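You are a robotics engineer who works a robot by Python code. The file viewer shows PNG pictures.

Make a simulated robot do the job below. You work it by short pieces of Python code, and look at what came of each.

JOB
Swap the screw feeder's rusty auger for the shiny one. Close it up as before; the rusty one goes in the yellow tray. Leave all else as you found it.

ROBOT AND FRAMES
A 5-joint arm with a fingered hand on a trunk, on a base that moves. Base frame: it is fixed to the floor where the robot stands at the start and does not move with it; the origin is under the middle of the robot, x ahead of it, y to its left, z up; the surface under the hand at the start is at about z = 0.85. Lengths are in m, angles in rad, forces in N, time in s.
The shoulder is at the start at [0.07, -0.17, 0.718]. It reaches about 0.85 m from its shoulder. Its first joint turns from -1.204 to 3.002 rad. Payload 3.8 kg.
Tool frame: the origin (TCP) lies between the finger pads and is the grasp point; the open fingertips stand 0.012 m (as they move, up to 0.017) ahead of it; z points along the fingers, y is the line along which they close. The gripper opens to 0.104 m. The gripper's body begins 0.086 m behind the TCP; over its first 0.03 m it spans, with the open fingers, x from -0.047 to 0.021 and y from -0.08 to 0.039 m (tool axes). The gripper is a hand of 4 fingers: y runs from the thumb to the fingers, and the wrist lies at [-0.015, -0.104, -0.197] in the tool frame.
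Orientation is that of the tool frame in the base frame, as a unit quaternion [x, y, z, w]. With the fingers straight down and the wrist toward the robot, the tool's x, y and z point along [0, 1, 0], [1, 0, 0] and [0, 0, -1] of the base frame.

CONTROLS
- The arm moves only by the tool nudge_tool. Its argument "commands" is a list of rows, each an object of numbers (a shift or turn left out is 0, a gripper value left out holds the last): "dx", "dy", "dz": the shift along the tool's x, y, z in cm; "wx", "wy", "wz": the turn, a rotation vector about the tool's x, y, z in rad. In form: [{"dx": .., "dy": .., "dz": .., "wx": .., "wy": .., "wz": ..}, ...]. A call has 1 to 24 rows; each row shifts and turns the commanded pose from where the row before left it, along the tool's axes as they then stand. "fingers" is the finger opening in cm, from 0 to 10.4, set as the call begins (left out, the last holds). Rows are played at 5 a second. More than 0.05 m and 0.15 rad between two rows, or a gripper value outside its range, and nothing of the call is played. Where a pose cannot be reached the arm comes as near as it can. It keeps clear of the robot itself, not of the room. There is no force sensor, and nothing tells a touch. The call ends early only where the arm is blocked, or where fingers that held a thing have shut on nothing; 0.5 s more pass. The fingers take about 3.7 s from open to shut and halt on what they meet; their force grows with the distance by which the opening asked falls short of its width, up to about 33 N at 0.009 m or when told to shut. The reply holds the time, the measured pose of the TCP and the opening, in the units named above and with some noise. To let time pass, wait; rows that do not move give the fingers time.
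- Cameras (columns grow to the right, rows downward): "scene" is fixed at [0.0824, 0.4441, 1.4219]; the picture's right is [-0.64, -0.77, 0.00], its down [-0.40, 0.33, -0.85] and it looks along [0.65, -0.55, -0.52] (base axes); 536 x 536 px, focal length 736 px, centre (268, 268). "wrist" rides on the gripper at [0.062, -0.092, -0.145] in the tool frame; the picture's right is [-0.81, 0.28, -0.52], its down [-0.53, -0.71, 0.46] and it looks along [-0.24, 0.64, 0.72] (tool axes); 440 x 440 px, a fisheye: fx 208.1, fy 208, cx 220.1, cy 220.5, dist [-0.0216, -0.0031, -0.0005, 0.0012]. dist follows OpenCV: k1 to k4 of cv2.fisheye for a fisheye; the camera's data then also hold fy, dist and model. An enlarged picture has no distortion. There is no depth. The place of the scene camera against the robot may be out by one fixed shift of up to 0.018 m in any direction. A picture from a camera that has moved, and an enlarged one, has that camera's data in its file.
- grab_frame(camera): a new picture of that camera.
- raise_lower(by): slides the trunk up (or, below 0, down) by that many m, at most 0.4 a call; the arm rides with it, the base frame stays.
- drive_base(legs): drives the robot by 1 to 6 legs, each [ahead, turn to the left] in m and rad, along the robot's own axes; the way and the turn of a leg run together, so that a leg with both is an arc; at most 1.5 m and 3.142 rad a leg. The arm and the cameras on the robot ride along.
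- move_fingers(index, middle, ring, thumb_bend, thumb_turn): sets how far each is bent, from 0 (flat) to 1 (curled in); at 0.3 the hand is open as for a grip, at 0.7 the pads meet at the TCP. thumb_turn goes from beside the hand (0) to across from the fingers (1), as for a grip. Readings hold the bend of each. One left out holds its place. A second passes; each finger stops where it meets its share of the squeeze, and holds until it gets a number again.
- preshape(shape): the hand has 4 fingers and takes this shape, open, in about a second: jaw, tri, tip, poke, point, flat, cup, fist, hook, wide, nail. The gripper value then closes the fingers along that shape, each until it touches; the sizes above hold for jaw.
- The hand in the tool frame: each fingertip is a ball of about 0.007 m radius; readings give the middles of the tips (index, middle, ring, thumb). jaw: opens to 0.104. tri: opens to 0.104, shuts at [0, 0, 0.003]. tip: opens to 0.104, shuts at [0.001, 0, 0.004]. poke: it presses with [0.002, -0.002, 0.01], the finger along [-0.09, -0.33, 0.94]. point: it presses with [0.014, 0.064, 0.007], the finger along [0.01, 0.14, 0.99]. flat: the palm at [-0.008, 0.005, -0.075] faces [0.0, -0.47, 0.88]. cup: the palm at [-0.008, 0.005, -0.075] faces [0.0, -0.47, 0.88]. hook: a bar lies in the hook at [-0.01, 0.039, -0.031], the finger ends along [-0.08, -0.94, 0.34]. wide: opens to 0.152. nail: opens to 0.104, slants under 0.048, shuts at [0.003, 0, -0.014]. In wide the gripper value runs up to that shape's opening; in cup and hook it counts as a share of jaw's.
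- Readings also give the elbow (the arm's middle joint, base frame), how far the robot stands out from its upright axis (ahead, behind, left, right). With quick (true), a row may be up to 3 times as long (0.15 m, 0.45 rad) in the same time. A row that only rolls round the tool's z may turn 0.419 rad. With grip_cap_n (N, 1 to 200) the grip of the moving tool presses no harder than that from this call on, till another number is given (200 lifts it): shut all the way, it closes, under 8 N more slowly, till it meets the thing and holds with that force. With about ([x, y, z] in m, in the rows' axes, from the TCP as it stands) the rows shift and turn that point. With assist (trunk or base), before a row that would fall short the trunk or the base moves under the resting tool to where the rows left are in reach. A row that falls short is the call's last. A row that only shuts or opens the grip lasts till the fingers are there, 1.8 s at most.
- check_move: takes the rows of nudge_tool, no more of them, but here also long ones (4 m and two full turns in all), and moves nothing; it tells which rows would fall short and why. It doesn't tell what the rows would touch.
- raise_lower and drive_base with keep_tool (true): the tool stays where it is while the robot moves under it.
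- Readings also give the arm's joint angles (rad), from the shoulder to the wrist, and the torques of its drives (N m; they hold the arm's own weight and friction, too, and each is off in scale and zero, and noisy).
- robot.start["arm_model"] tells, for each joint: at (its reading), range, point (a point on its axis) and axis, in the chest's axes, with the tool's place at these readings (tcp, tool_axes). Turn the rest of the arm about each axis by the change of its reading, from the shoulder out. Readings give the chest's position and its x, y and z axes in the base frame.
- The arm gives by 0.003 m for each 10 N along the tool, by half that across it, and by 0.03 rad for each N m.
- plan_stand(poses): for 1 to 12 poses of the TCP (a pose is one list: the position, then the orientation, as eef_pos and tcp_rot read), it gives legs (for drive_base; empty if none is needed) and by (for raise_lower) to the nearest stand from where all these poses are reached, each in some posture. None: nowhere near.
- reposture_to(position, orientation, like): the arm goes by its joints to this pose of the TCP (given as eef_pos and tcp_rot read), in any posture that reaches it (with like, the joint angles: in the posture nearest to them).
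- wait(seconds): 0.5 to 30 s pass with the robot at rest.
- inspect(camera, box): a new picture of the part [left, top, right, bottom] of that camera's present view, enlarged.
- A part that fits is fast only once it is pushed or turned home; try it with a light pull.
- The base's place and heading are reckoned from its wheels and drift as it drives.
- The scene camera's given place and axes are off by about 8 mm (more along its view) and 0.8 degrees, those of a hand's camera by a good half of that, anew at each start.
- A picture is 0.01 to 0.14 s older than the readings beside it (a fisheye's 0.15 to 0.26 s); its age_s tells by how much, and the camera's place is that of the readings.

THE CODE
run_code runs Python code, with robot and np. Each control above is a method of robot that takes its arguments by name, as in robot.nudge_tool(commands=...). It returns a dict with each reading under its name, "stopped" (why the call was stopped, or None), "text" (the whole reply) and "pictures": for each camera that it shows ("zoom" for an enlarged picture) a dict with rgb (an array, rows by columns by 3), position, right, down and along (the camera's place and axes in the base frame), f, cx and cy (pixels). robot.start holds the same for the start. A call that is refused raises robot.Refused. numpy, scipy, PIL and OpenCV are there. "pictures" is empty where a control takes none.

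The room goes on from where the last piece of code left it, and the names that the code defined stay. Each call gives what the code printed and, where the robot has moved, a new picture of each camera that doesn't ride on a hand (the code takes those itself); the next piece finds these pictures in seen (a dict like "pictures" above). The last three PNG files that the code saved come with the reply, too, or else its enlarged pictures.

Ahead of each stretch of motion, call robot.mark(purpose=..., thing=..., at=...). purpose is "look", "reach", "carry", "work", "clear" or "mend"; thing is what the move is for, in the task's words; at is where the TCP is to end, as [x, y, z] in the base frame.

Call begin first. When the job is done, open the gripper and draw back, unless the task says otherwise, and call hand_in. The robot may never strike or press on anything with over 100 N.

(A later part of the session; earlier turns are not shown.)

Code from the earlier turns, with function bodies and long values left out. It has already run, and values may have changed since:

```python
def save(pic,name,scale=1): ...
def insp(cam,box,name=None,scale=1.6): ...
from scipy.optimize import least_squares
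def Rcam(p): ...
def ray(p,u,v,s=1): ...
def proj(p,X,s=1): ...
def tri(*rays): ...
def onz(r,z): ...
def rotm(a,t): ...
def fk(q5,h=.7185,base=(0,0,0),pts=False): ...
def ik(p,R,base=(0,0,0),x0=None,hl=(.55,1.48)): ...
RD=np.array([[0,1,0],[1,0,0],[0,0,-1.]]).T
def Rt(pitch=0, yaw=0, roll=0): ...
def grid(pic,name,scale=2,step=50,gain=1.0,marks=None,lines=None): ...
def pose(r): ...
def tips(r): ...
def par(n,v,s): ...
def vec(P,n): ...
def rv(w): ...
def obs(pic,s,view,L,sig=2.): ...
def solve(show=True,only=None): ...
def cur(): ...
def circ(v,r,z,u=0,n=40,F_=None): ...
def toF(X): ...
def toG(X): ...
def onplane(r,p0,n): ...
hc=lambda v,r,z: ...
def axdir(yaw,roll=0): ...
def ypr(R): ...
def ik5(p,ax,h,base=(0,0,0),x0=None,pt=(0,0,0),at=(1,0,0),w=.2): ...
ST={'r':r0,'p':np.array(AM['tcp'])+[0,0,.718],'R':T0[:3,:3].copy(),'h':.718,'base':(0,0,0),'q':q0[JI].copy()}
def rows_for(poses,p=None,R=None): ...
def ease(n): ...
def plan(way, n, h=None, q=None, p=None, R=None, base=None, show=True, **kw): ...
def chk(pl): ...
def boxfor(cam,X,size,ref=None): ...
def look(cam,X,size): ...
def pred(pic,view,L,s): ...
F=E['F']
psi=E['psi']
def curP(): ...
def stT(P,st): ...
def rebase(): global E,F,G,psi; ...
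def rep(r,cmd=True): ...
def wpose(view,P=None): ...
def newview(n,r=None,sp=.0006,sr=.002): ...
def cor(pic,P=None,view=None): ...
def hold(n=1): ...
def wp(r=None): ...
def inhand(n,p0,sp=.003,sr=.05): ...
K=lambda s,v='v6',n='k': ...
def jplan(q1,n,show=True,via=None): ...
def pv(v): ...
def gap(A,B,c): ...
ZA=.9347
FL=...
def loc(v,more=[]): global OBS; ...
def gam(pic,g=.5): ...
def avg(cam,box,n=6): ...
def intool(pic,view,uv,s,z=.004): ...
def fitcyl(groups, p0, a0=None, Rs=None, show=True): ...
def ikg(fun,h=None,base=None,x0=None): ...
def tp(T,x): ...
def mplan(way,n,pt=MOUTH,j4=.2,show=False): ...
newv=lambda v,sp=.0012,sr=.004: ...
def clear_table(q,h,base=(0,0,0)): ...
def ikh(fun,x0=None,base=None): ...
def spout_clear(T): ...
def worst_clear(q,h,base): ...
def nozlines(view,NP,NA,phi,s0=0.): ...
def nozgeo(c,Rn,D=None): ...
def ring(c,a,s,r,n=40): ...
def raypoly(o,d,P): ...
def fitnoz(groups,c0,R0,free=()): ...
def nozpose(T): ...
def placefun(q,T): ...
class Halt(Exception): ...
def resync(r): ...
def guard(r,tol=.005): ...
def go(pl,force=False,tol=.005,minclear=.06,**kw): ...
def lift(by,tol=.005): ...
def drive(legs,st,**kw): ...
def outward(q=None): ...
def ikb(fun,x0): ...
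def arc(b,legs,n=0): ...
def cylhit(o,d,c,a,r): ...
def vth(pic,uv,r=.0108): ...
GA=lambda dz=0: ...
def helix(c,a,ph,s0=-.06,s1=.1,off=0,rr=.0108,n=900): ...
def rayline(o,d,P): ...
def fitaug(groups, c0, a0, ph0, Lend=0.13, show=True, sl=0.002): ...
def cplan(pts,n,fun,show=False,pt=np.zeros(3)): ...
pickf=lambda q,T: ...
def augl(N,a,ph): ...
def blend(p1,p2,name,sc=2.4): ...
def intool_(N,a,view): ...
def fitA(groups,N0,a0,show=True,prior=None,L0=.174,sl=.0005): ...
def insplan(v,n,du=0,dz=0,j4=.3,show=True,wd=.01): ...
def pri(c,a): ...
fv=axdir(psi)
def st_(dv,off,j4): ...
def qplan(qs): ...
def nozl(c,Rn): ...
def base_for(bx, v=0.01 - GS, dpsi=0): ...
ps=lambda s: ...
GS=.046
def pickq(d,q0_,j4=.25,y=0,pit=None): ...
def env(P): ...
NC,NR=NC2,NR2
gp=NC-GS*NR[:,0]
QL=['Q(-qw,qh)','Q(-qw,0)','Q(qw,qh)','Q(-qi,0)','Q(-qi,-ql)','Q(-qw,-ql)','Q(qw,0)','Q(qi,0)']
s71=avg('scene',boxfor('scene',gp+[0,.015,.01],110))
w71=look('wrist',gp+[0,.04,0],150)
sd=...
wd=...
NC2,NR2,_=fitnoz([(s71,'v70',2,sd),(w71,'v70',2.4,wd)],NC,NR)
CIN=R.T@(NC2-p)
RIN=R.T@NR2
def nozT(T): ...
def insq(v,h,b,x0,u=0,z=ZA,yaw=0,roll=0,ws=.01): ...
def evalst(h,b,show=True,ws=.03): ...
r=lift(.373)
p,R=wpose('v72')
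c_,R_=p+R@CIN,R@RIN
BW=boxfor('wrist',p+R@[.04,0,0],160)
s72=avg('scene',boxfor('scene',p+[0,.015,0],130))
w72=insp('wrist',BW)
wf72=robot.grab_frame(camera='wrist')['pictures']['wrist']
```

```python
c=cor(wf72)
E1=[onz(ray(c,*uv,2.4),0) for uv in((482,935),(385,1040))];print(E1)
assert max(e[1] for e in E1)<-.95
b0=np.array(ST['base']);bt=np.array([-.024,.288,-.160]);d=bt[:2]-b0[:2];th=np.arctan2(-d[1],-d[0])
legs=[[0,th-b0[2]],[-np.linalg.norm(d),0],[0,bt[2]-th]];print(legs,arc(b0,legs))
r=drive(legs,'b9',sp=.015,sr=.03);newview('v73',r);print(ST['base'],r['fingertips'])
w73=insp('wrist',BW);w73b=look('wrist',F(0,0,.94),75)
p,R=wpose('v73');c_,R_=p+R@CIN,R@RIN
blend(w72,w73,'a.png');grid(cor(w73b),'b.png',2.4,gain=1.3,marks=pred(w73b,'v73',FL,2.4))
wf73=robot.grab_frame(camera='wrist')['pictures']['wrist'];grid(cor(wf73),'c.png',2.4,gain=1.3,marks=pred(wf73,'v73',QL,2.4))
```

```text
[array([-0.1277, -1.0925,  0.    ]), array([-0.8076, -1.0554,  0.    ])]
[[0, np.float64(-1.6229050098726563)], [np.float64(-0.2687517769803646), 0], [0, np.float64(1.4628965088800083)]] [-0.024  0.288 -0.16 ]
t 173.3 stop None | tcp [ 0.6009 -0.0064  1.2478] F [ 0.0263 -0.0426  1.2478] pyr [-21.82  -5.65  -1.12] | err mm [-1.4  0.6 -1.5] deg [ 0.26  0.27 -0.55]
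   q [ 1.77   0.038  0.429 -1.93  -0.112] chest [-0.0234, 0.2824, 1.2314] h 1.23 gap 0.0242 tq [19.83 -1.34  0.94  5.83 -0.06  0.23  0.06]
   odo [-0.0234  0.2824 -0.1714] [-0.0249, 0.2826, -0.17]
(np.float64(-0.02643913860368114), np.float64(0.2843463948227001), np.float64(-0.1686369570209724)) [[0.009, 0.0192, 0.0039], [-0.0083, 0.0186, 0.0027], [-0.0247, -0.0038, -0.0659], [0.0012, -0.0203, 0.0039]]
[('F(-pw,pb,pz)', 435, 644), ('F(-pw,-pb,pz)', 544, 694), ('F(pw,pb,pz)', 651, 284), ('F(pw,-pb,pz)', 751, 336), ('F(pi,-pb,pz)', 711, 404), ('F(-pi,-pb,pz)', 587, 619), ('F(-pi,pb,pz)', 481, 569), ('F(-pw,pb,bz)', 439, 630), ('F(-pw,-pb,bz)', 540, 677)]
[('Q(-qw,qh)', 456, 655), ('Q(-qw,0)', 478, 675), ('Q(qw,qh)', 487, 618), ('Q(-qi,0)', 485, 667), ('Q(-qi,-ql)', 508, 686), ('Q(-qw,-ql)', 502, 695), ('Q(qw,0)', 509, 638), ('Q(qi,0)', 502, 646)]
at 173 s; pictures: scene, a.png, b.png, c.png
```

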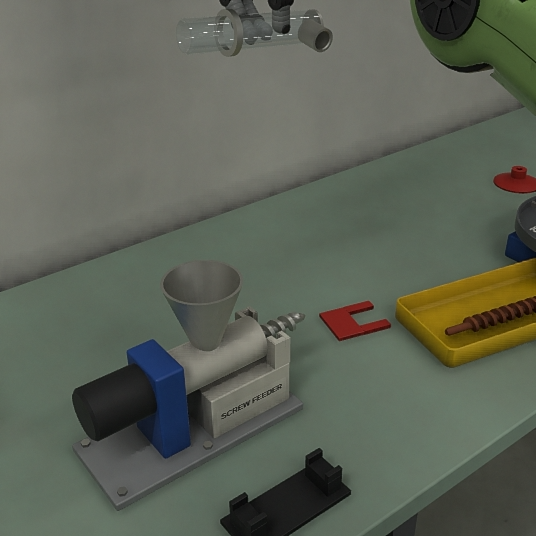

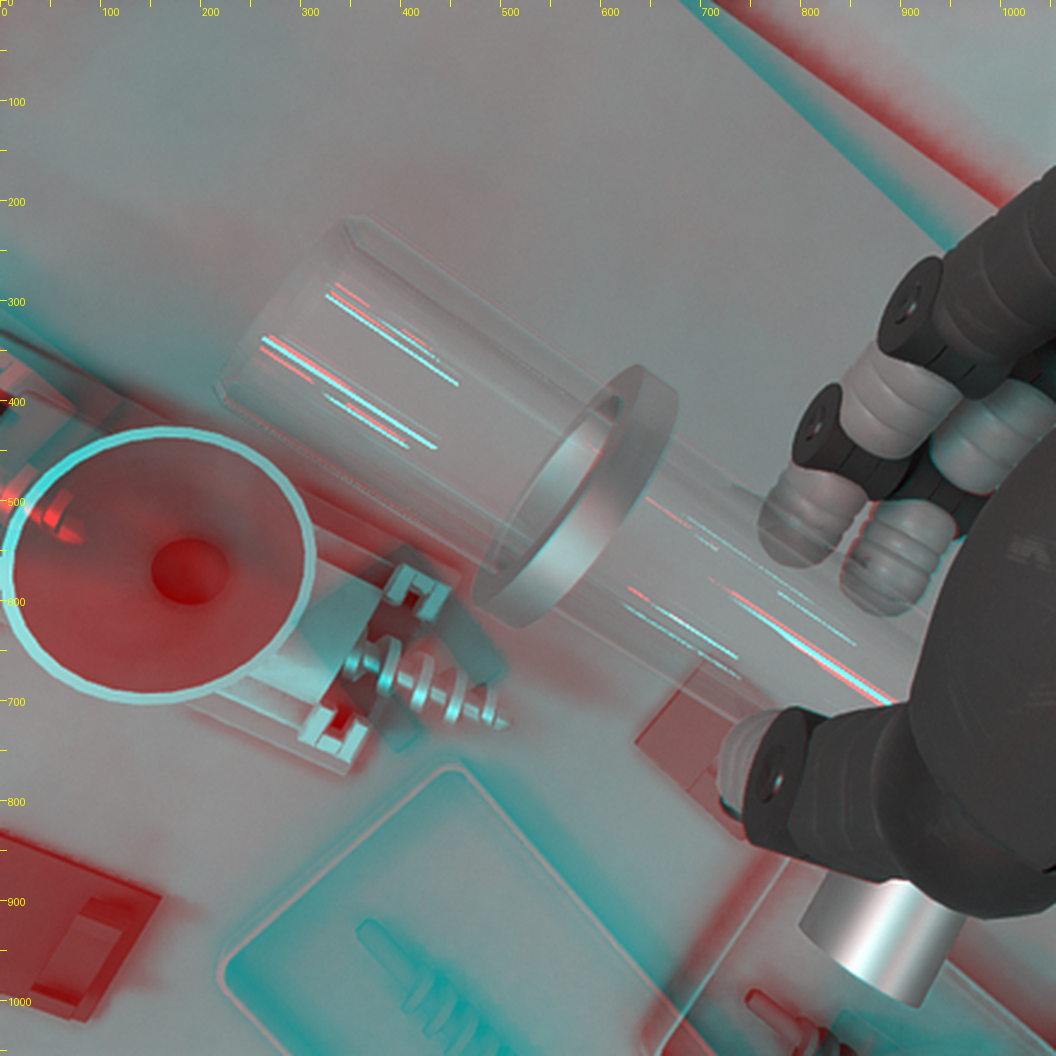

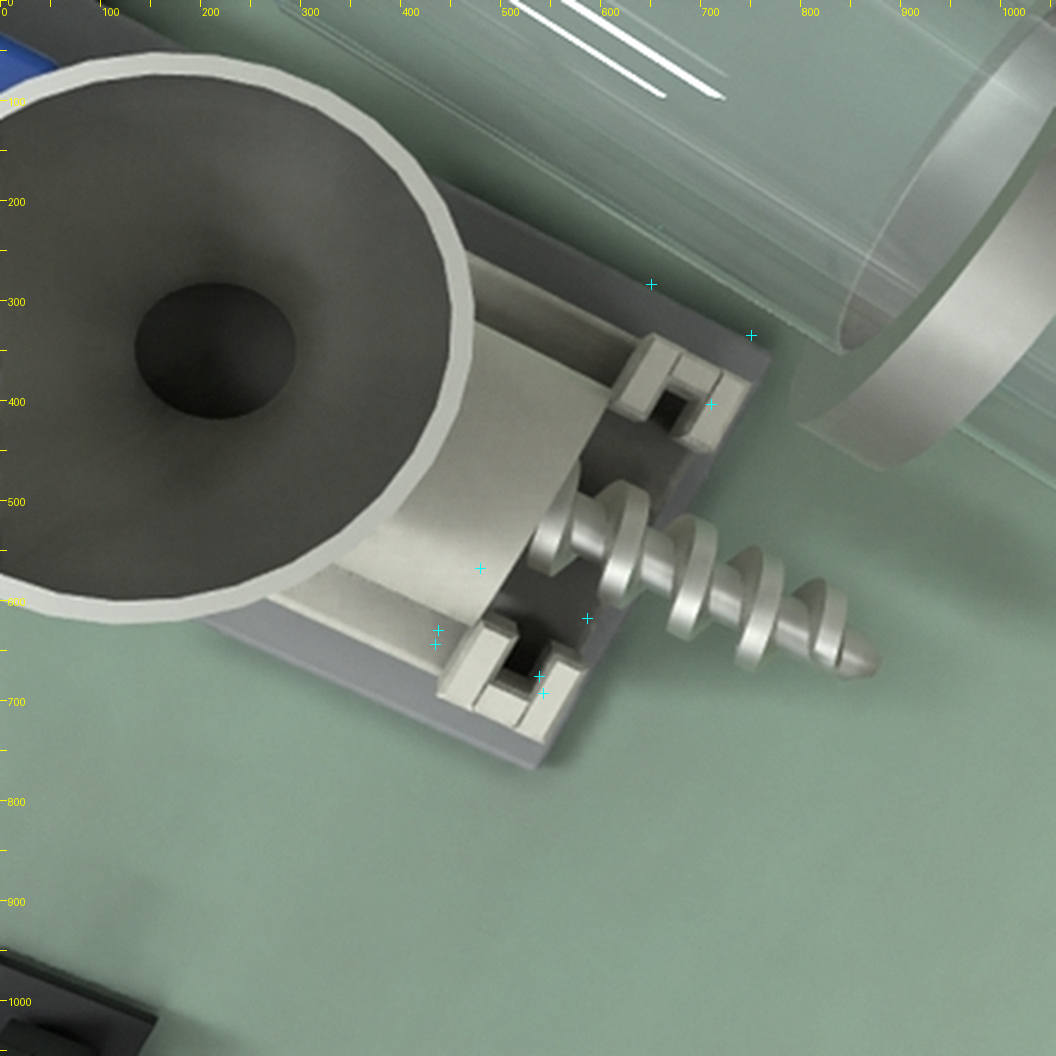

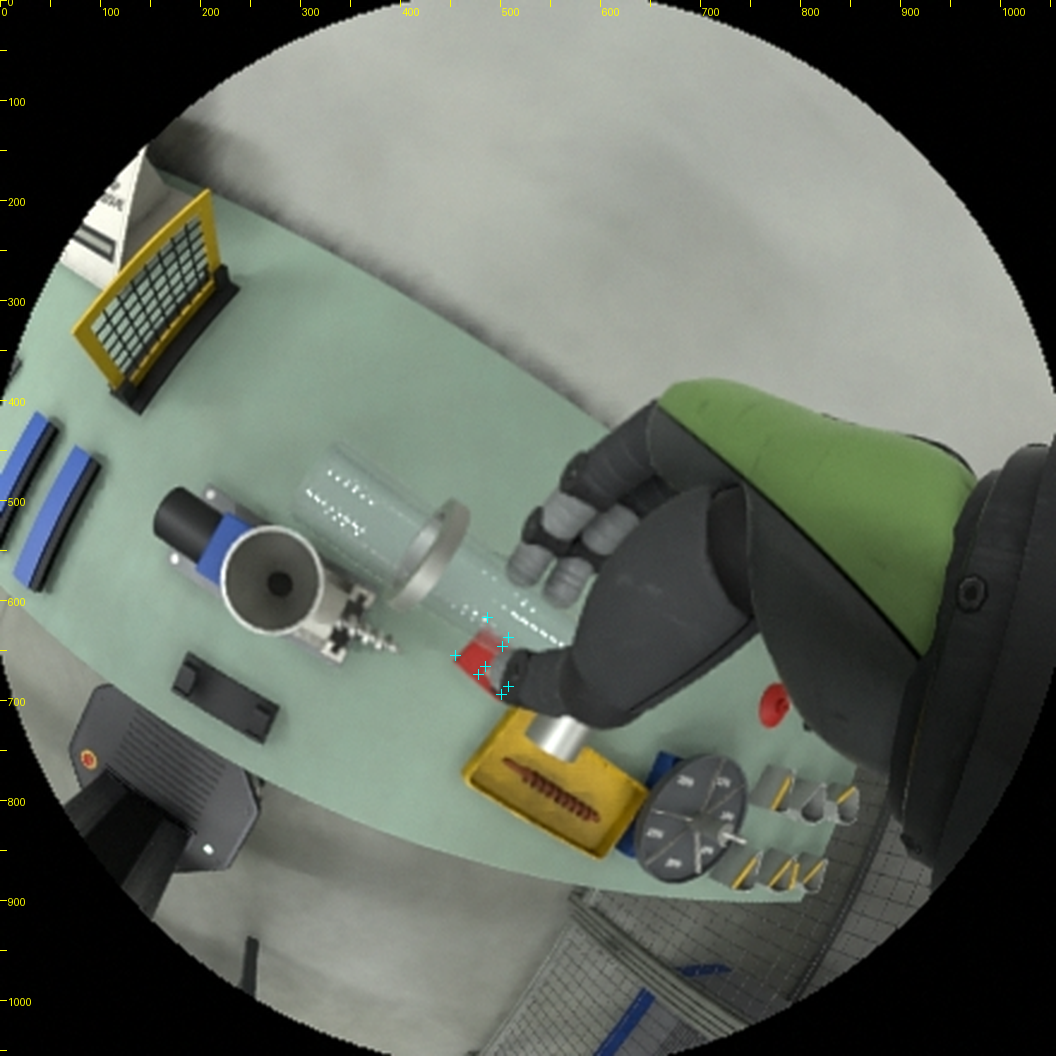

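```python
obs(w73b,2.4,'v73',[('F(-pw,pb,pz)',436,695),('F(-pw,-pb,pz)',543,743),('F(pw,pb,pz)',652,333),('F(pw,-pb,pz)',750,384),('F(pi,-pb,pz)',710,453),('F(-pi,-pb,pz)',587,667),('F(-pi,pb,pz)',481,619)])
loc('v73')
p,R=wpose('v73');c_,R_=p+R@CIN,R@RIN
s73=avg('scene',boxfor('scene',p+[0,.018,0],170));grid(cor(s73),'a.png',2,gain=1.4,lines=nozl(c_,R_),marks=pred(s73,'v73',['TIP("v73",0)','TIP("v73",1)','TIP("v73",3)'],2))
grid(cor(w73),'b.png',2.4,gain=1.3,marks=pred(w73,'v73',QL+['G(gw,-gl,gt)','G(-gw,-gl,gt)'],2.4));grid(gam(s73,1.3),'c.png',2,gain=1.7)
```

```text
b9x=0.0047±0.0015; b9y=0.0054±0.0029; b9t=0.0036±0.0046
rms 0.4328115731987844
true tcp F [ 0.034  -0.0382  1.2481] [-21.8201  -5.6087  -1.1137] cmd F [ 0.0354 -0.0387  1.2493] [-21.5218  -5.0609  -1.3508]
[('TIP("v73",0)', 520, 227), ('TIP("v73",1)', 616, 197), ('TIP("v73",3)', 709, 162)]
[('Q(-qw,qh)', 639, 744), ('Q(-qw,0)', 691, 791), ('Q(qw,qh)', 713, 653), ('Q(-qi,0)', 707, 770), ('Q(-qi,-ql)', 760, 818), ('Q(-qw,-ql)', 744, 839), ('Q(qw,0)', 763, 700), ('Q(qi,0)', 747, 719), ('G(gw,-gl,gt)', 161, 900), ('G(-gw,-gl,gt)', 85, 1024)]
at 173 s; pictures: a.png, b.png, c.png
```

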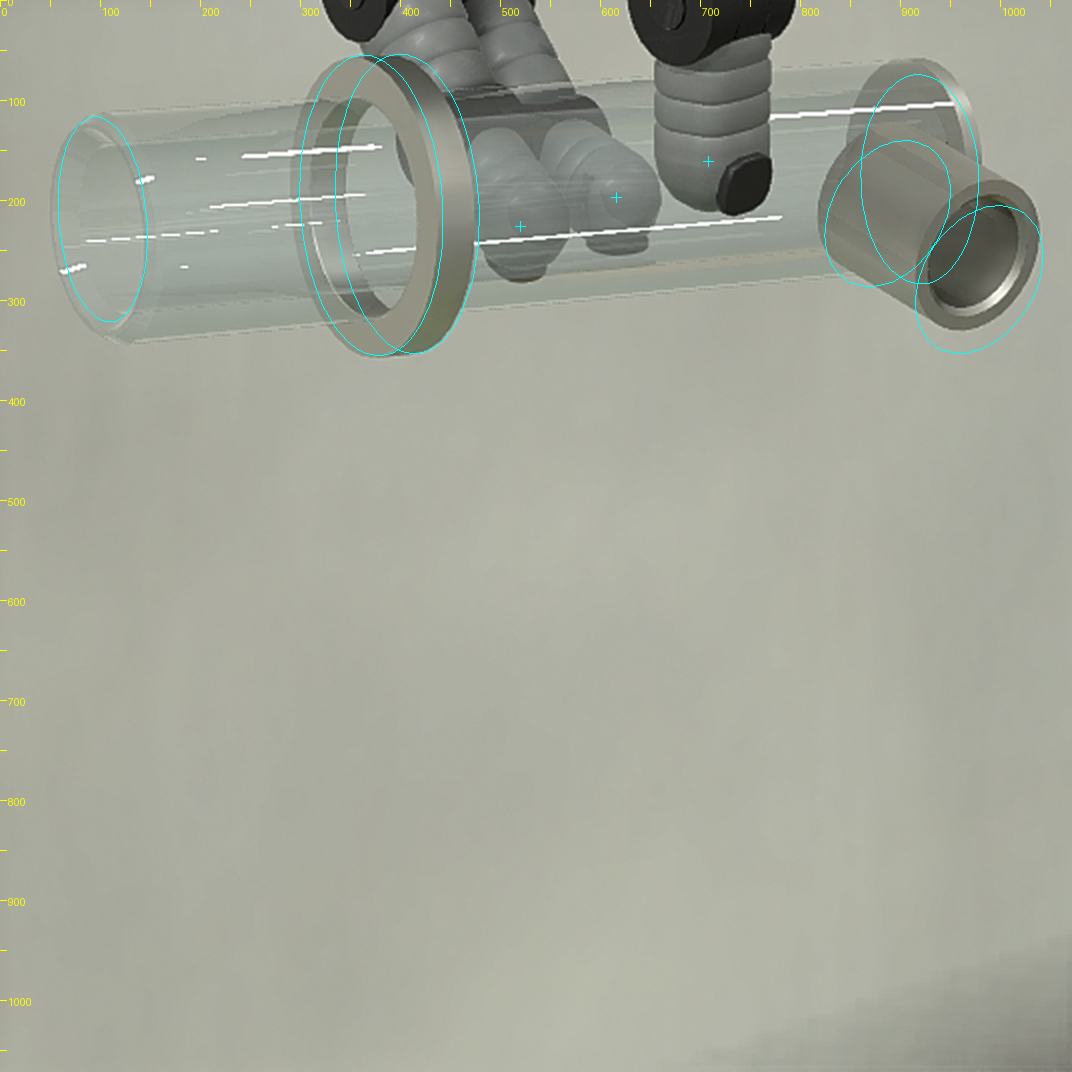

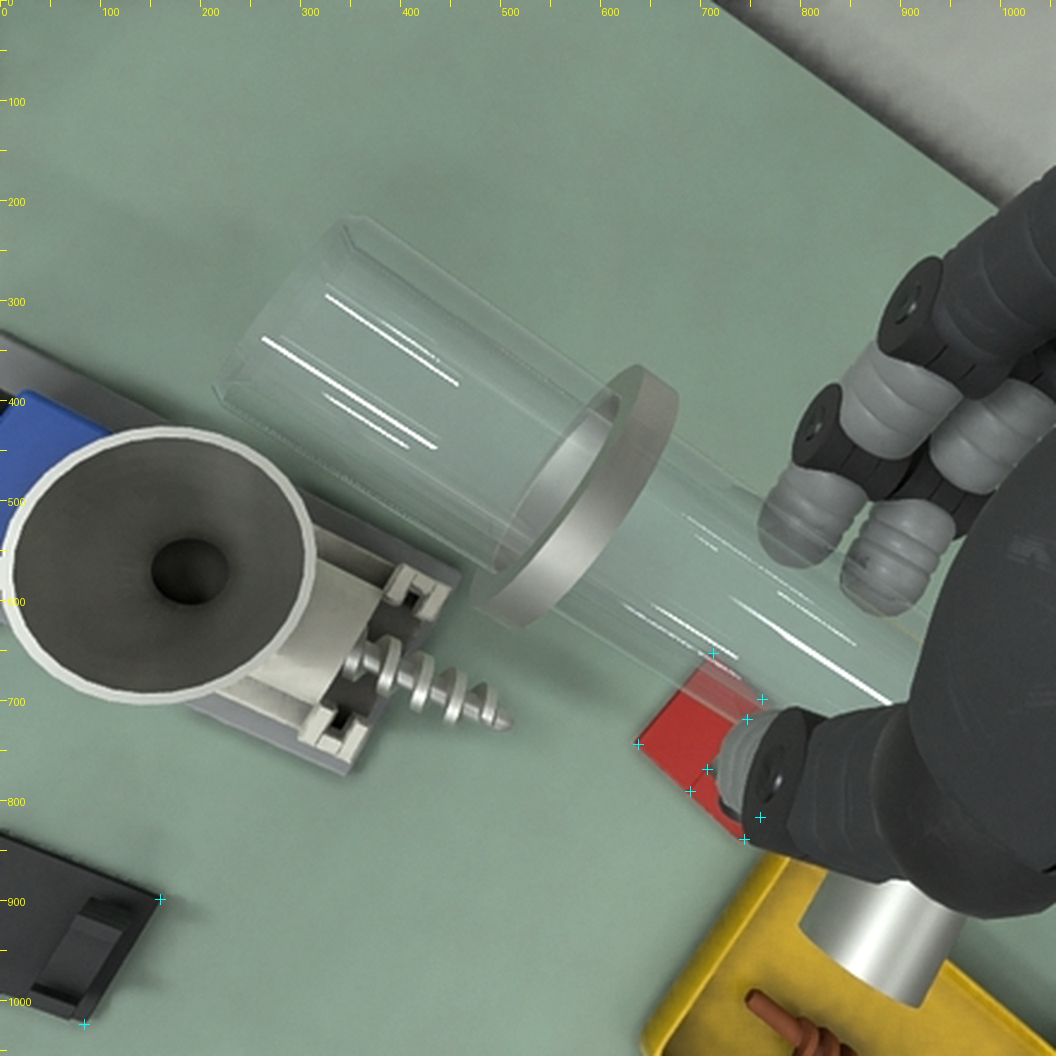

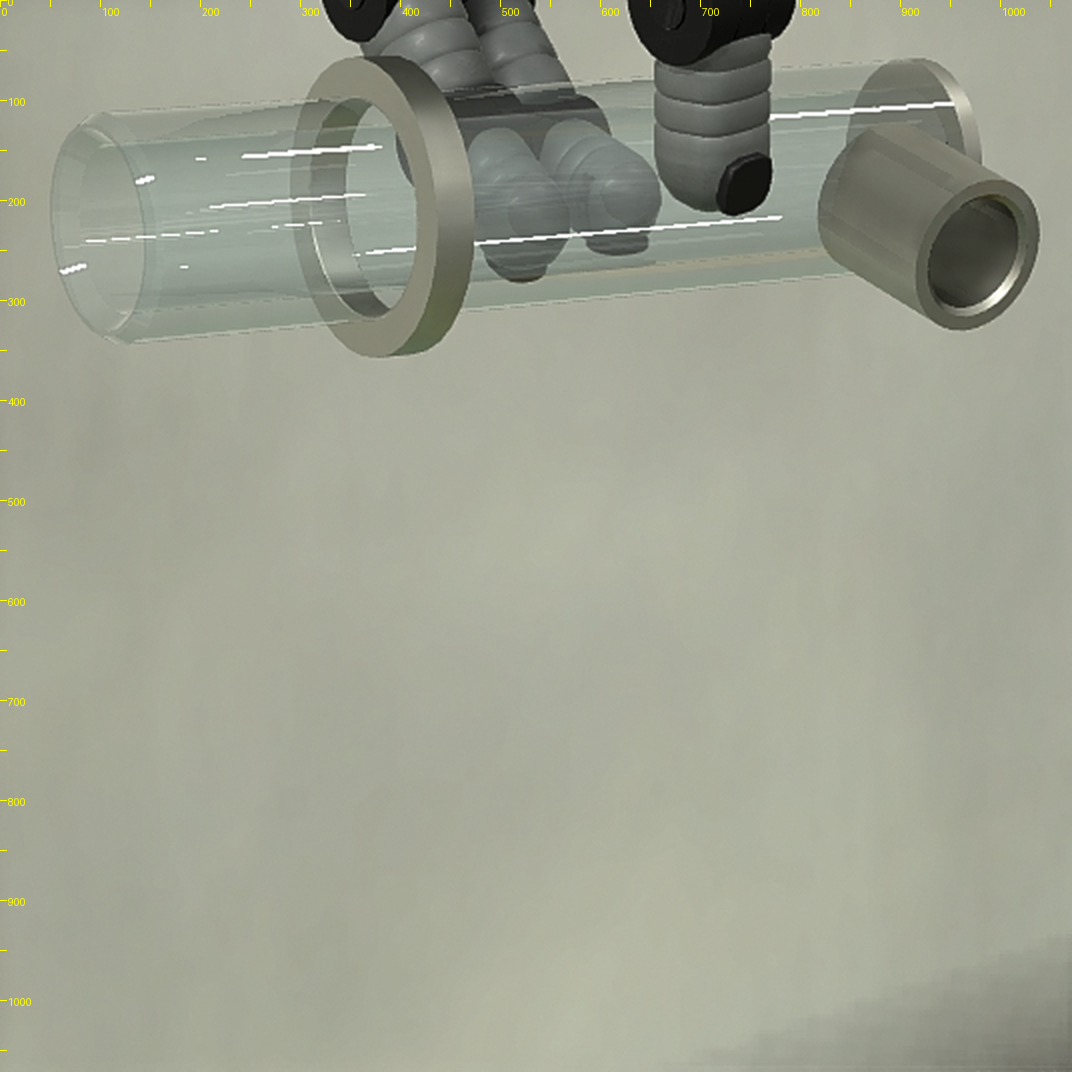

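```python
obs(w73,2.4,'v73',[('Q(-qw,qh)',635,743),('Q(-qw,0)',688,792),('Q(qw,qh)',711,654),('G(gw,-gl,gt)',163,897),('G(-gw,-gl,gt)',85,1022)],2.5)
obs(s73,2,'v73',[('TIP("v73",0)',520,222),('TIP("v73",1)',613,196),('TIP("v73",3)',712,155)],6)
loc('v73')
sd=dict(f0=[(291,190),(356,57),(437,220),(377,357),(420,120),(310,295)],f1=[(395,57),(475,210),(455,105),(460,305),(415,354)],mouth=[(51,212),(90,124),(105,331),(146,235)],cap=[(915,59),(982,150),(960,88)],t=[(200,106),(600,79),(820,65),(200,336),(600,297),(800,279)],s1=[(1040,230),(995,180),(960,330),(915,275),(1015,298),(940,210)],sp=[(960,155),(880,288)])
wd=dict(f0=[(470,590),(637,365),(535,543),(590,470),(630,405)],f1=[(520,628),(680,402),(590,563),(650,478)],mouth=[(255,318),(300,262)],t=[(450,267),(560,341),(720,461),(860,557),(300,452),(420,524),(600,632),(700,692)],s1=[(800,927),(850,972),(918,1007)],sp=[(818,895),(945,965)])
p,R=wpose('v73');NC2,NR2,D2=fitnoz([(s73,'v73',2,sd),(w73,'v73',2.4,wd)],p+R@CIN,R@RIN,free=('sm','sc','ss','d1'));CIN=R.T@(NC2-p);RIN=R.T@NR2;print(CIN,CIN-GS*RIN[:,0],np.degrees(ypr(RD@RIN)));ND=D2
print(ST['base']);evalst(ST['h'],ST['base'])
grid(cor(s73),'a.png',2,gain=1.4,lines=nozl(NC2,NR2));grid(cor(w73),'b.png',2.4,gain=1.3,lines=nozl(NC2,NR2))
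```

```text
b9x=0.0045±0.0012; b9y=0.0048±0.0022; b9t=0.0047±0.0033
rms 0.5480913142323155
true tcp F [ 0.0341 -0.0381  1.2487] [-21.8385  -5.5443  -1.1213] cmd F [ 0.0356 -0.0386  1.2493] [-21.5218  -4.9977  -1.3508]
flange [0.6135 0.0437 1.2491] F [0.036  0.0082 1.2491] spin,yaw,roll [-83.08  -6.41   4.8 ] {'sm': np.float64(0.0419), 'sc': np.float64(-0.0988), 'ss': np.float64(-0.0818), 'd1': np.float64(0.0372)} res [-0.4 -0.1 -0.1  0.   0.3 -0.1 -0.3  0.2  0.9 -0.   0.2 -0.1  0.3 -0.   0.2 -0.1  0.2 -0.1 -0.1  0.  -0.   0.1 -0.1  0.   0.  -0.2 -0.   0.2 -0.2  0.  -0.2
 -0.2  0.5 -0.4 -1.3 -1.1 -0.7  0.2  0.  -0.1  0.2 -0.2 -0.   0.5  0.9 -0.   0.3  0.1 -0.  -0.2 -0.4 -0.  -0.3  0.  -0.3  0.2]
[ 0.0463 -0.0005 -0.0012] [0.0005 0.0007 0.0034] [-61.1379   1.4081   5.8207]
(np.float64(-0.018889397201149835), np.float64(0.2871955683795178), np.float64(-0.16676194107670336))
   v -0.105 [ 0.114   0.4167  1.6055 -0.0011  0.3908] noz [ 0. -0.  0.] hand [61.3 -9.  -1.6] e 0.0000 tab 0.090 cam z 0.923
   v -0.07 [ 0.1005  0.33    1.6679 -0.0543  0.3037] noz [-0.2  0.  -0. ] hand [61.1 -9.  -1.6] e 0.0000 tab 0.091 cam z 0.924
   v -0.03 [ 0.087   0.218   1.7169 -0.0845  0.1921] noz [ 0.1 -0.   0. ] hand [61.4 -9.  -1.6] e 0.0000 tab 0.089 cam z 0.923
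   v 0.01 [ 0.0722  0.0945  1.7407 -0.0745  0.0708] noz [ 1.3 -0.2  0. ] hand [62.6 -9.3 -1.4] e 0.0001 tab 0.085 cam z 0.919
at 173 s; pictures: a.png, b.png
```

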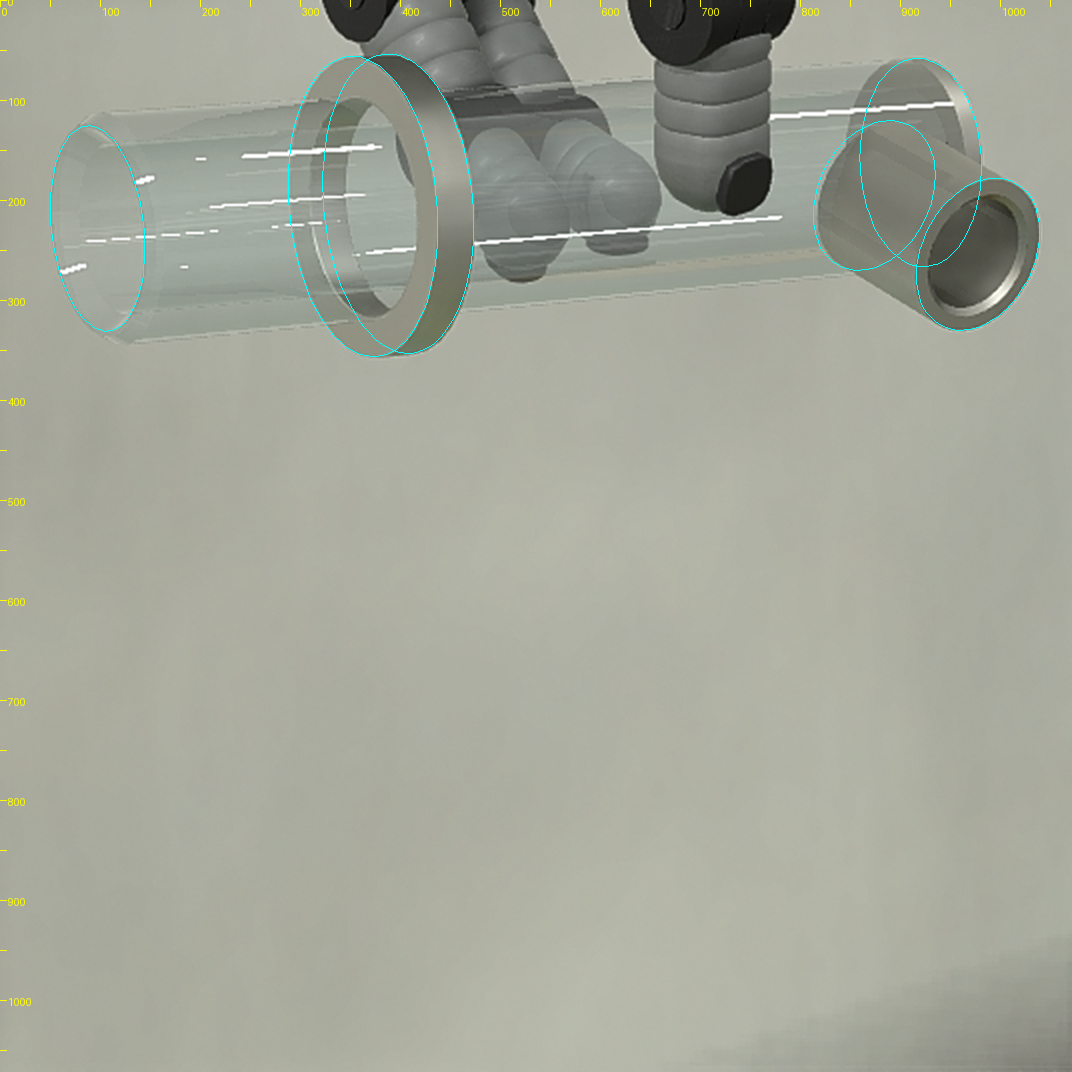

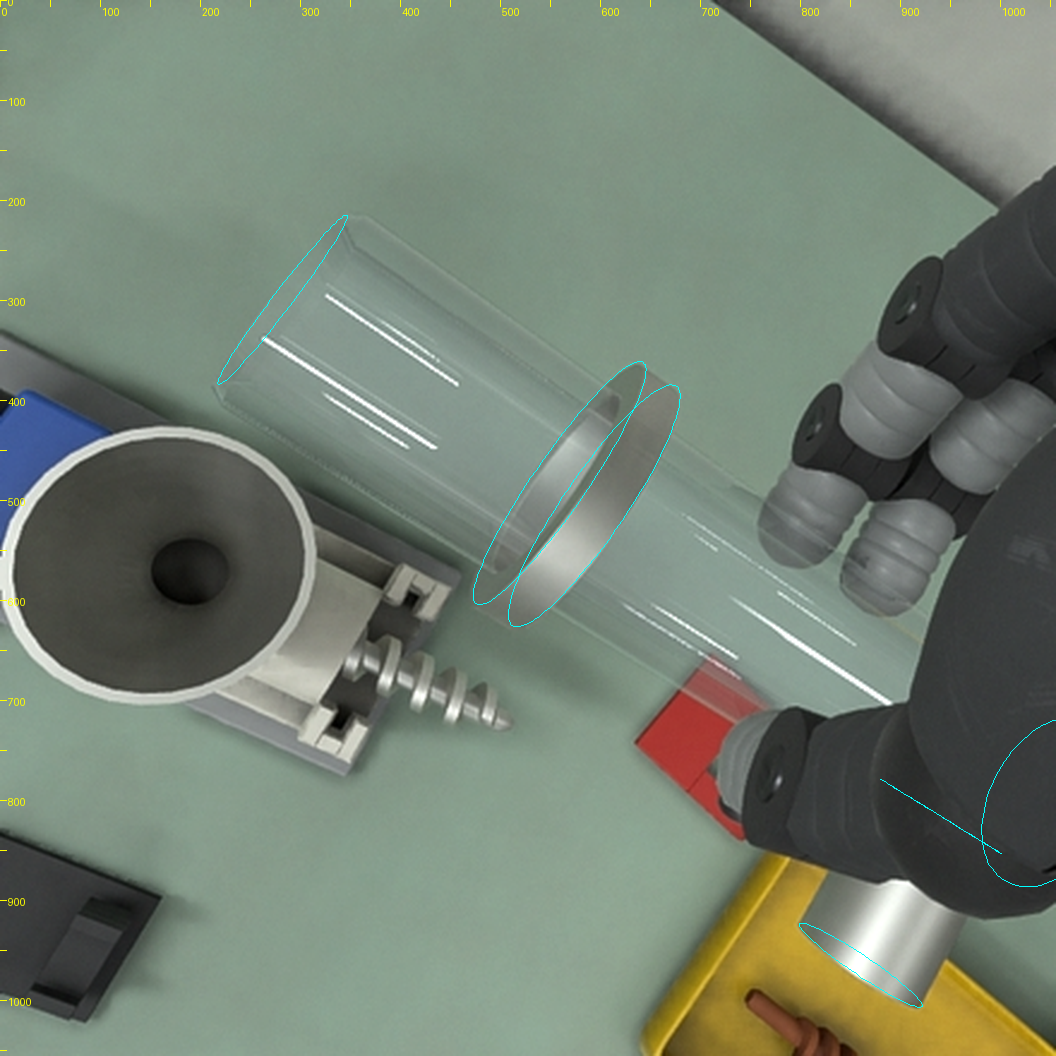

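```python
q1,_=insq(-.122,ST['h'],ST['base'],[.1,.4,1.6,0,.4],z=ZA+.006);T1=fk(q1,ST['h'],ST['base']);print(q1,T1[:3,3],np.degrees(ypr(T1[:3,:3])))
qa=ST['q'].copy();pa=ST['p'].copy();ha=qa[0]+qa[2]+qa[3];hb=q1[0]+q1[2]+q1[3]
pm=(pa+T1[:3,3])/2+[.035,-.02,.01]
pts=[(1-t)**2*pa+2*t*(1-t)*(2*pm-(pa+T1[:3,3])/2)+t*t*T1[:3,3] for t in np.linspace(0,1,21)[1:]]
pl=cplan(pts,22,lambda q,T,t:[.1*(q[0]+q[2]+q[3]-ha-(hb-ha)*t),.1*(q[4]-qa[4]-(q1[4]-qa[4])*t)],show=True);print(pl['e']);chk(pl)
```

```text
[0.1227 0.4611 1.5861 0.015  0.4357] [ 0.5642 -0.1301  0.9418] [61.588  -9.0086 -1.5407]
  [ 0.6126 -0.0082  1.2423] [-19.4  -6.4  -1.5] [ 1.7097  0.047   0.5487 -1.9499 -0.1074] 0.448
  [ 0.6153 -0.0145  1.2338] [-16.8  -8.   -1.6] [ 1.6312  0.0571  0.6961 -1.9732 -0.0899] 0.427
  [ 0.618  -0.0217  1.2237] [-13.7  -9.8  -1.6] [ 1.5553  0.0688  0.8304 -1.9786 -0.0696] 0.403
  [ 0.6205 -0.0296  1.2121] [-10.3 -11.8  -1.6] [ 1.4785  0.0818  0.958  -1.97   -0.0468] 0.378
  [ 0.6228 -0.038   1.1991] [ -6.5 -13.9  -1.6] [ 1.3994  0.096   1.0804 -1.9481 -0.0218] 0.351
  [ 0.6246 -0.0468  1.1848] [ -2.4 -16.   -1.4] [ 1.3171  0.1113  1.1981 -1.9133  0.0052] 0.324
  [ 0.6257 -0.0556  1.1694] [  1.9 -18.   -1.2] [ 1.2309  0.1277  1.3105 -1.8654  0.0336] 0.296
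  [ 0.6261 -0.0645  1.153 ] [  6.5 -19.8  -1. ] [ 1.1407  0.1451  1.4165 -1.8036  0.0634] 0.269
  [ 0.6255 -0.073   1.1358] [ 11.3 -21.3  -0.7] [ 1.0463  0.1638  1.5143 -1.7271  0.0941] 0.242
  [ 0.6239 -0.0811  1.1181] [ 16.1 -22.5  -0.4] [ 0.948   0.1841  1.6026 -1.6356  0.1254] 0.219
  [ 0.6214 -0.0887  1.1   ] [ 21.1 -23.2  -0.2] [ 0.847   0.2061  1.6786 -1.5281  0.157 ] 0.202
  [ 0.6179 -0.0957  1.0818] [ 26.1 -23.5  -0. ] [ 0.7445  0.2304  1.74   -1.4047  0.1886] 0.192
  [ 0.6136 -0.102   1.0638] [ 31.  -23.3  -0.1] [ 0.6429  0.2571  1.7851 -1.2666  0.2199] 0.192
  [ 0.6086 -0.1076  1.0461] [ 35.7 -22.6  -0.3] [ 0.5446  0.2862  1.8128 -1.116   0.2506] 0.194
  [ 0.603  -0.1125  1.029 ] [ 40.3 -21.4  -0.6] [ 0.4527  0.3173  1.8228 -0.9566  0.2803] 0.192
  [ 0.597  -0.1167  1.0128] [ 44.5 -19.8  -1.1] [ 0.3699  0.3489  1.816  -0.7928  0.3088] 0.186
  [ 0.5909 -0.1202  0.9975] [ 48.4 -17.9  -1.6] [ 0.2987  0.3793  1.7944 -0.6299  0.3357] 0.175
  [ 0.5847 -0.1232  0.9834] [ 51.8 -15.8  -1.9] [ 0.2402  0.4063  1.7611 -0.4729  0.3608] 0.161
  [ 0.5788 -0.1256  0.9706] [ 54.9 -13.8  -2.1] [ 0.1946  0.4283  1.7195 -0.3263  0.3836] 0.144
  [ 0.5733 -0.1275  0.9593] [ 57.5 -12.   -2. ] [ 0.1612  0.4444  1.6736 -0.194   0.4039] 0.126
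  [ 0.5683 -0.129   0.9497] [ 59.8 -10.3  -1.8] [ 0.1376  0.4551  1.6283 -0.0795  0.4214] 0.109
  [ 0.5642 -0.1301  0.9418] [61.6 -9.  -1.5] [0.1227 0.4611 1.5861 0.015  0.4357] 0.094
9.136068235271466e-09
every row is in reach
fingertips at the last pose, as now bent (base frame): [[0.569, -0.129, 0.954], [0.565, -0.146, 0.955], [0.492, -0.15, 0.969], [0.548, -0.135, 0.921]]
at 173 s; pictures: scene
```

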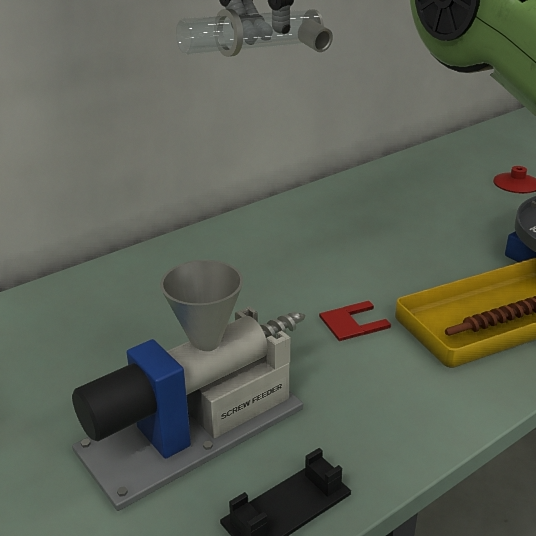

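```python
xa=ST['R'][:,0].copy();xb=T1[:3,0]
pl=cplan(pts,20,lambda q,T,t:np.r_[.1*(q[0]+q[2]+q[3]-ha-(hb-ha)*(t+.15*t*(1-t))),.01*(T[:3,0]-xa-(xb-xa)*t)],show=True);print(pl['e'])
r=go(pl,tol=.008);newview('v74',r);print(r['fingertips'])
p,R=wpose('v74');c_,R_=p+R@CIN,R@RIN;print('flange F',toF(c_),np.degrees(ypr(R_)-[0,psi,0]))
s74=avg('scene',boxfor('scene',c_-.028*fv,150));w74=insp('wrist',BW);w74b=look('wrist',F(0,-.045,ZA),130)
grid(cor(s74),'a.png',2,gain=1.4,lines=nozl(c_,R_),marks=pred(s74,'v74',['TIP("v74",0)','TIP("v74",1)','TIP("v74",3)'],2));grid(cor(w74),'b.png',2.4,gain=1.3,lines=nozl(c_,R_),marks=pred(w74,'v74',QL,2.4));grid(cor(w74b),'c.png',2.4,gain=1.3,marks=pred(w74b,'v74',FL,2.4))
```

```text
[ 0.6129 -0.0087  1.2415] [-18.8  -5.3  -2. ] [ 1.6937  0.0466  0.5827 -1.9576 -0.1269] 0.444
  [ 0.6158 -0.0159  1.2319] [-15.6  -5.7  -2.7] [ 1.604   0.0565  0.7518 -1.9787 -0.1323] 0.419
  [ 0.6188 -0.024   1.2204] [-11.7  -6.4  -3.6] [ 1.5176  0.0682  0.9039 -1.9768 -0.1367] 0.391
  [ 0.6215 -0.0329  1.207 ] [-7.5 -7.3 -4.6] [ 1.4298  0.0815  1.0468 -1.9567 -0.1387] 0.361
  [ 0.6238 -0.0424  1.1921] [-2.9 -8.4 -5.7] [ 1.3388  0.0963  1.1824 -1.9199 -0.1367] 0.331
  [ 0.6254 -0.0521  1.1757] [ 2.1 -9.9 -6.8] [ 1.2437  0.1126  1.3101 -1.8664 -0.1292] 0.300
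  [ 0.626  -0.0618  1.158 ] [  7.3 -11.7  -7.7] [ 1.144   0.1307  1.4287 -1.7958 -0.1146] 0.269
  [ 0.6257 -0.0713  1.1393] [ 12.7 -13.6  -8.4] [ 1.0396  0.1508  1.536  -1.7074 -0.0912] 0.240
  [ 0.6242 -0.0803  1.1199] [ 18.2 -15.7  -8.6] [ 0.9311  0.1734  1.6299 -1.6007 -0.0578] 0.215
  [ 0.6214 -0.0887  1.1   ] [ 23.8 -17.6  -8.4] [ 0.8193  0.1988  1.7084 -1.4759 -0.0136] 0.197
  [ 0.6175 -0.0963  1.08  ] [ 29.3 -19.1  -7.7] [ 0.7068  0.2278  1.768  -1.3332  0.0414] 0.190
  [ 0.6127 -0.1032  1.0602] [ 34.7 -20.   -6.6] [ 0.5966  0.2605  1.807  -1.1747  0.1056] 0.192
  [ 0.607  -0.1092  1.0409] [ 39.7 -20.2  -5.1] [ 0.4922  0.2964  1.8247 -1.0045  0.1754] 0.193
  [ 0.6006 -0.1142  1.0224] [ 44.3 -19.4  -3.7] [ 0.3979  0.3338  1.8218 -0.8284  0.245 ] 0.188
  [ 0.5939 -0.1185  1.005 ] [ 48.4 -17.9  -2.5] [ 0.3171  0.3699  1.8005 -0.653   0.3076] 0.178
  [ 0.5872 -0.1221  0.9889] [ 52.  -16.   -1.7] [ 0.2516  0.4016  1.7652 -0.4852  0.3579] 0.163
  [ 0.5806 -0.1249  0.9743] [ 55.1 -13.9  -1.4] [ 0.2014  0.4266  1.7211 -0.3308  0.3939] 0.146
  [ 0.5744 -0.1271  0.9615] [ 57.7 -11.9  -1.3] [ 0.1647  0.4442  1.6736 -0.1942  0.4169] 0.127
  [ 0.5688 -0.1288  0.9506] [ 59.9 -10.3  -1.4] [ 0.1391  0.4552  1.6275 -0.0783  0.4298] 0.109
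  [ 0.5642 -0.1301  0.9418] [61.6 -9.  -1.5] [0.1227 0.4611 1.5861 0.015  0.4357] 0.094
3.768974760721966e-05
t 177.9 stop None | tcp [ 0.5623 -0.1297  0.9405] F [-0.0054 -0.1679  0.9405] pyr [61.06 -9.1  -1.35] | err mm [-2.   0.4 -1.3] deg [ 0.27  0.49 -0.1 ]
   q [0.113 0.461 1.595 0.009 0.438] chest [-0.0232, 0.2827, 1.2314] h 1.23 gap 0.0242 tq [ 9.99  5.91  0.77  7.88 -0.07  0.76  0.06]
   elbow clear 0.094
[[0.0085, 0.0178, 0.0039], [-0.0083, 0.0186, 0.0027], [-0.0247, -0.0038, -0.0659], [-0.0004, -0.0202, 0.0032]]
flange F [-0.0019 -0.1217  0.9396] [-0.2031 -0.1038  0.2395]
[('TIP("v74",0)', 556, 416), ('TIP("v74",1)', 639, 381), ('TIP("v74",3)', 662, 629)]
[('Q(-qw,qh)', 265, 1007), ('Q(-qw,0)', 482, 1128), ('Q(qw,qh)', 346, 900), ('Q(-qi,0)', 489, 1090), ('Q(-qi,-ql)', 692, 1204), ('Q(-qw,-ql)', 700, 1250), ('Q(qw,0)', 506, 991), ('Q(qi,0)', 502, 1016)]
[('F(-pw,pb,pz)', 218, 174), ('F(-pw,-pb,pz)', 433, 321), ('F(pw,pb,pz)', 552, 465), ('F(pw,-pb,pz)', 661, 537), ('F(pi,-pb,pz)', 632, 509), ('F(-pi,-pb,pz)', 502, 387), ('F(-pi,pb,pz)', 322, 265), ('F(-pw,pb,bz)', -55, 387), ('F(-pw,-pb,bz)', 201, 529)]
at 178 s; pictures: scene, a.png, b.png, c.png
```

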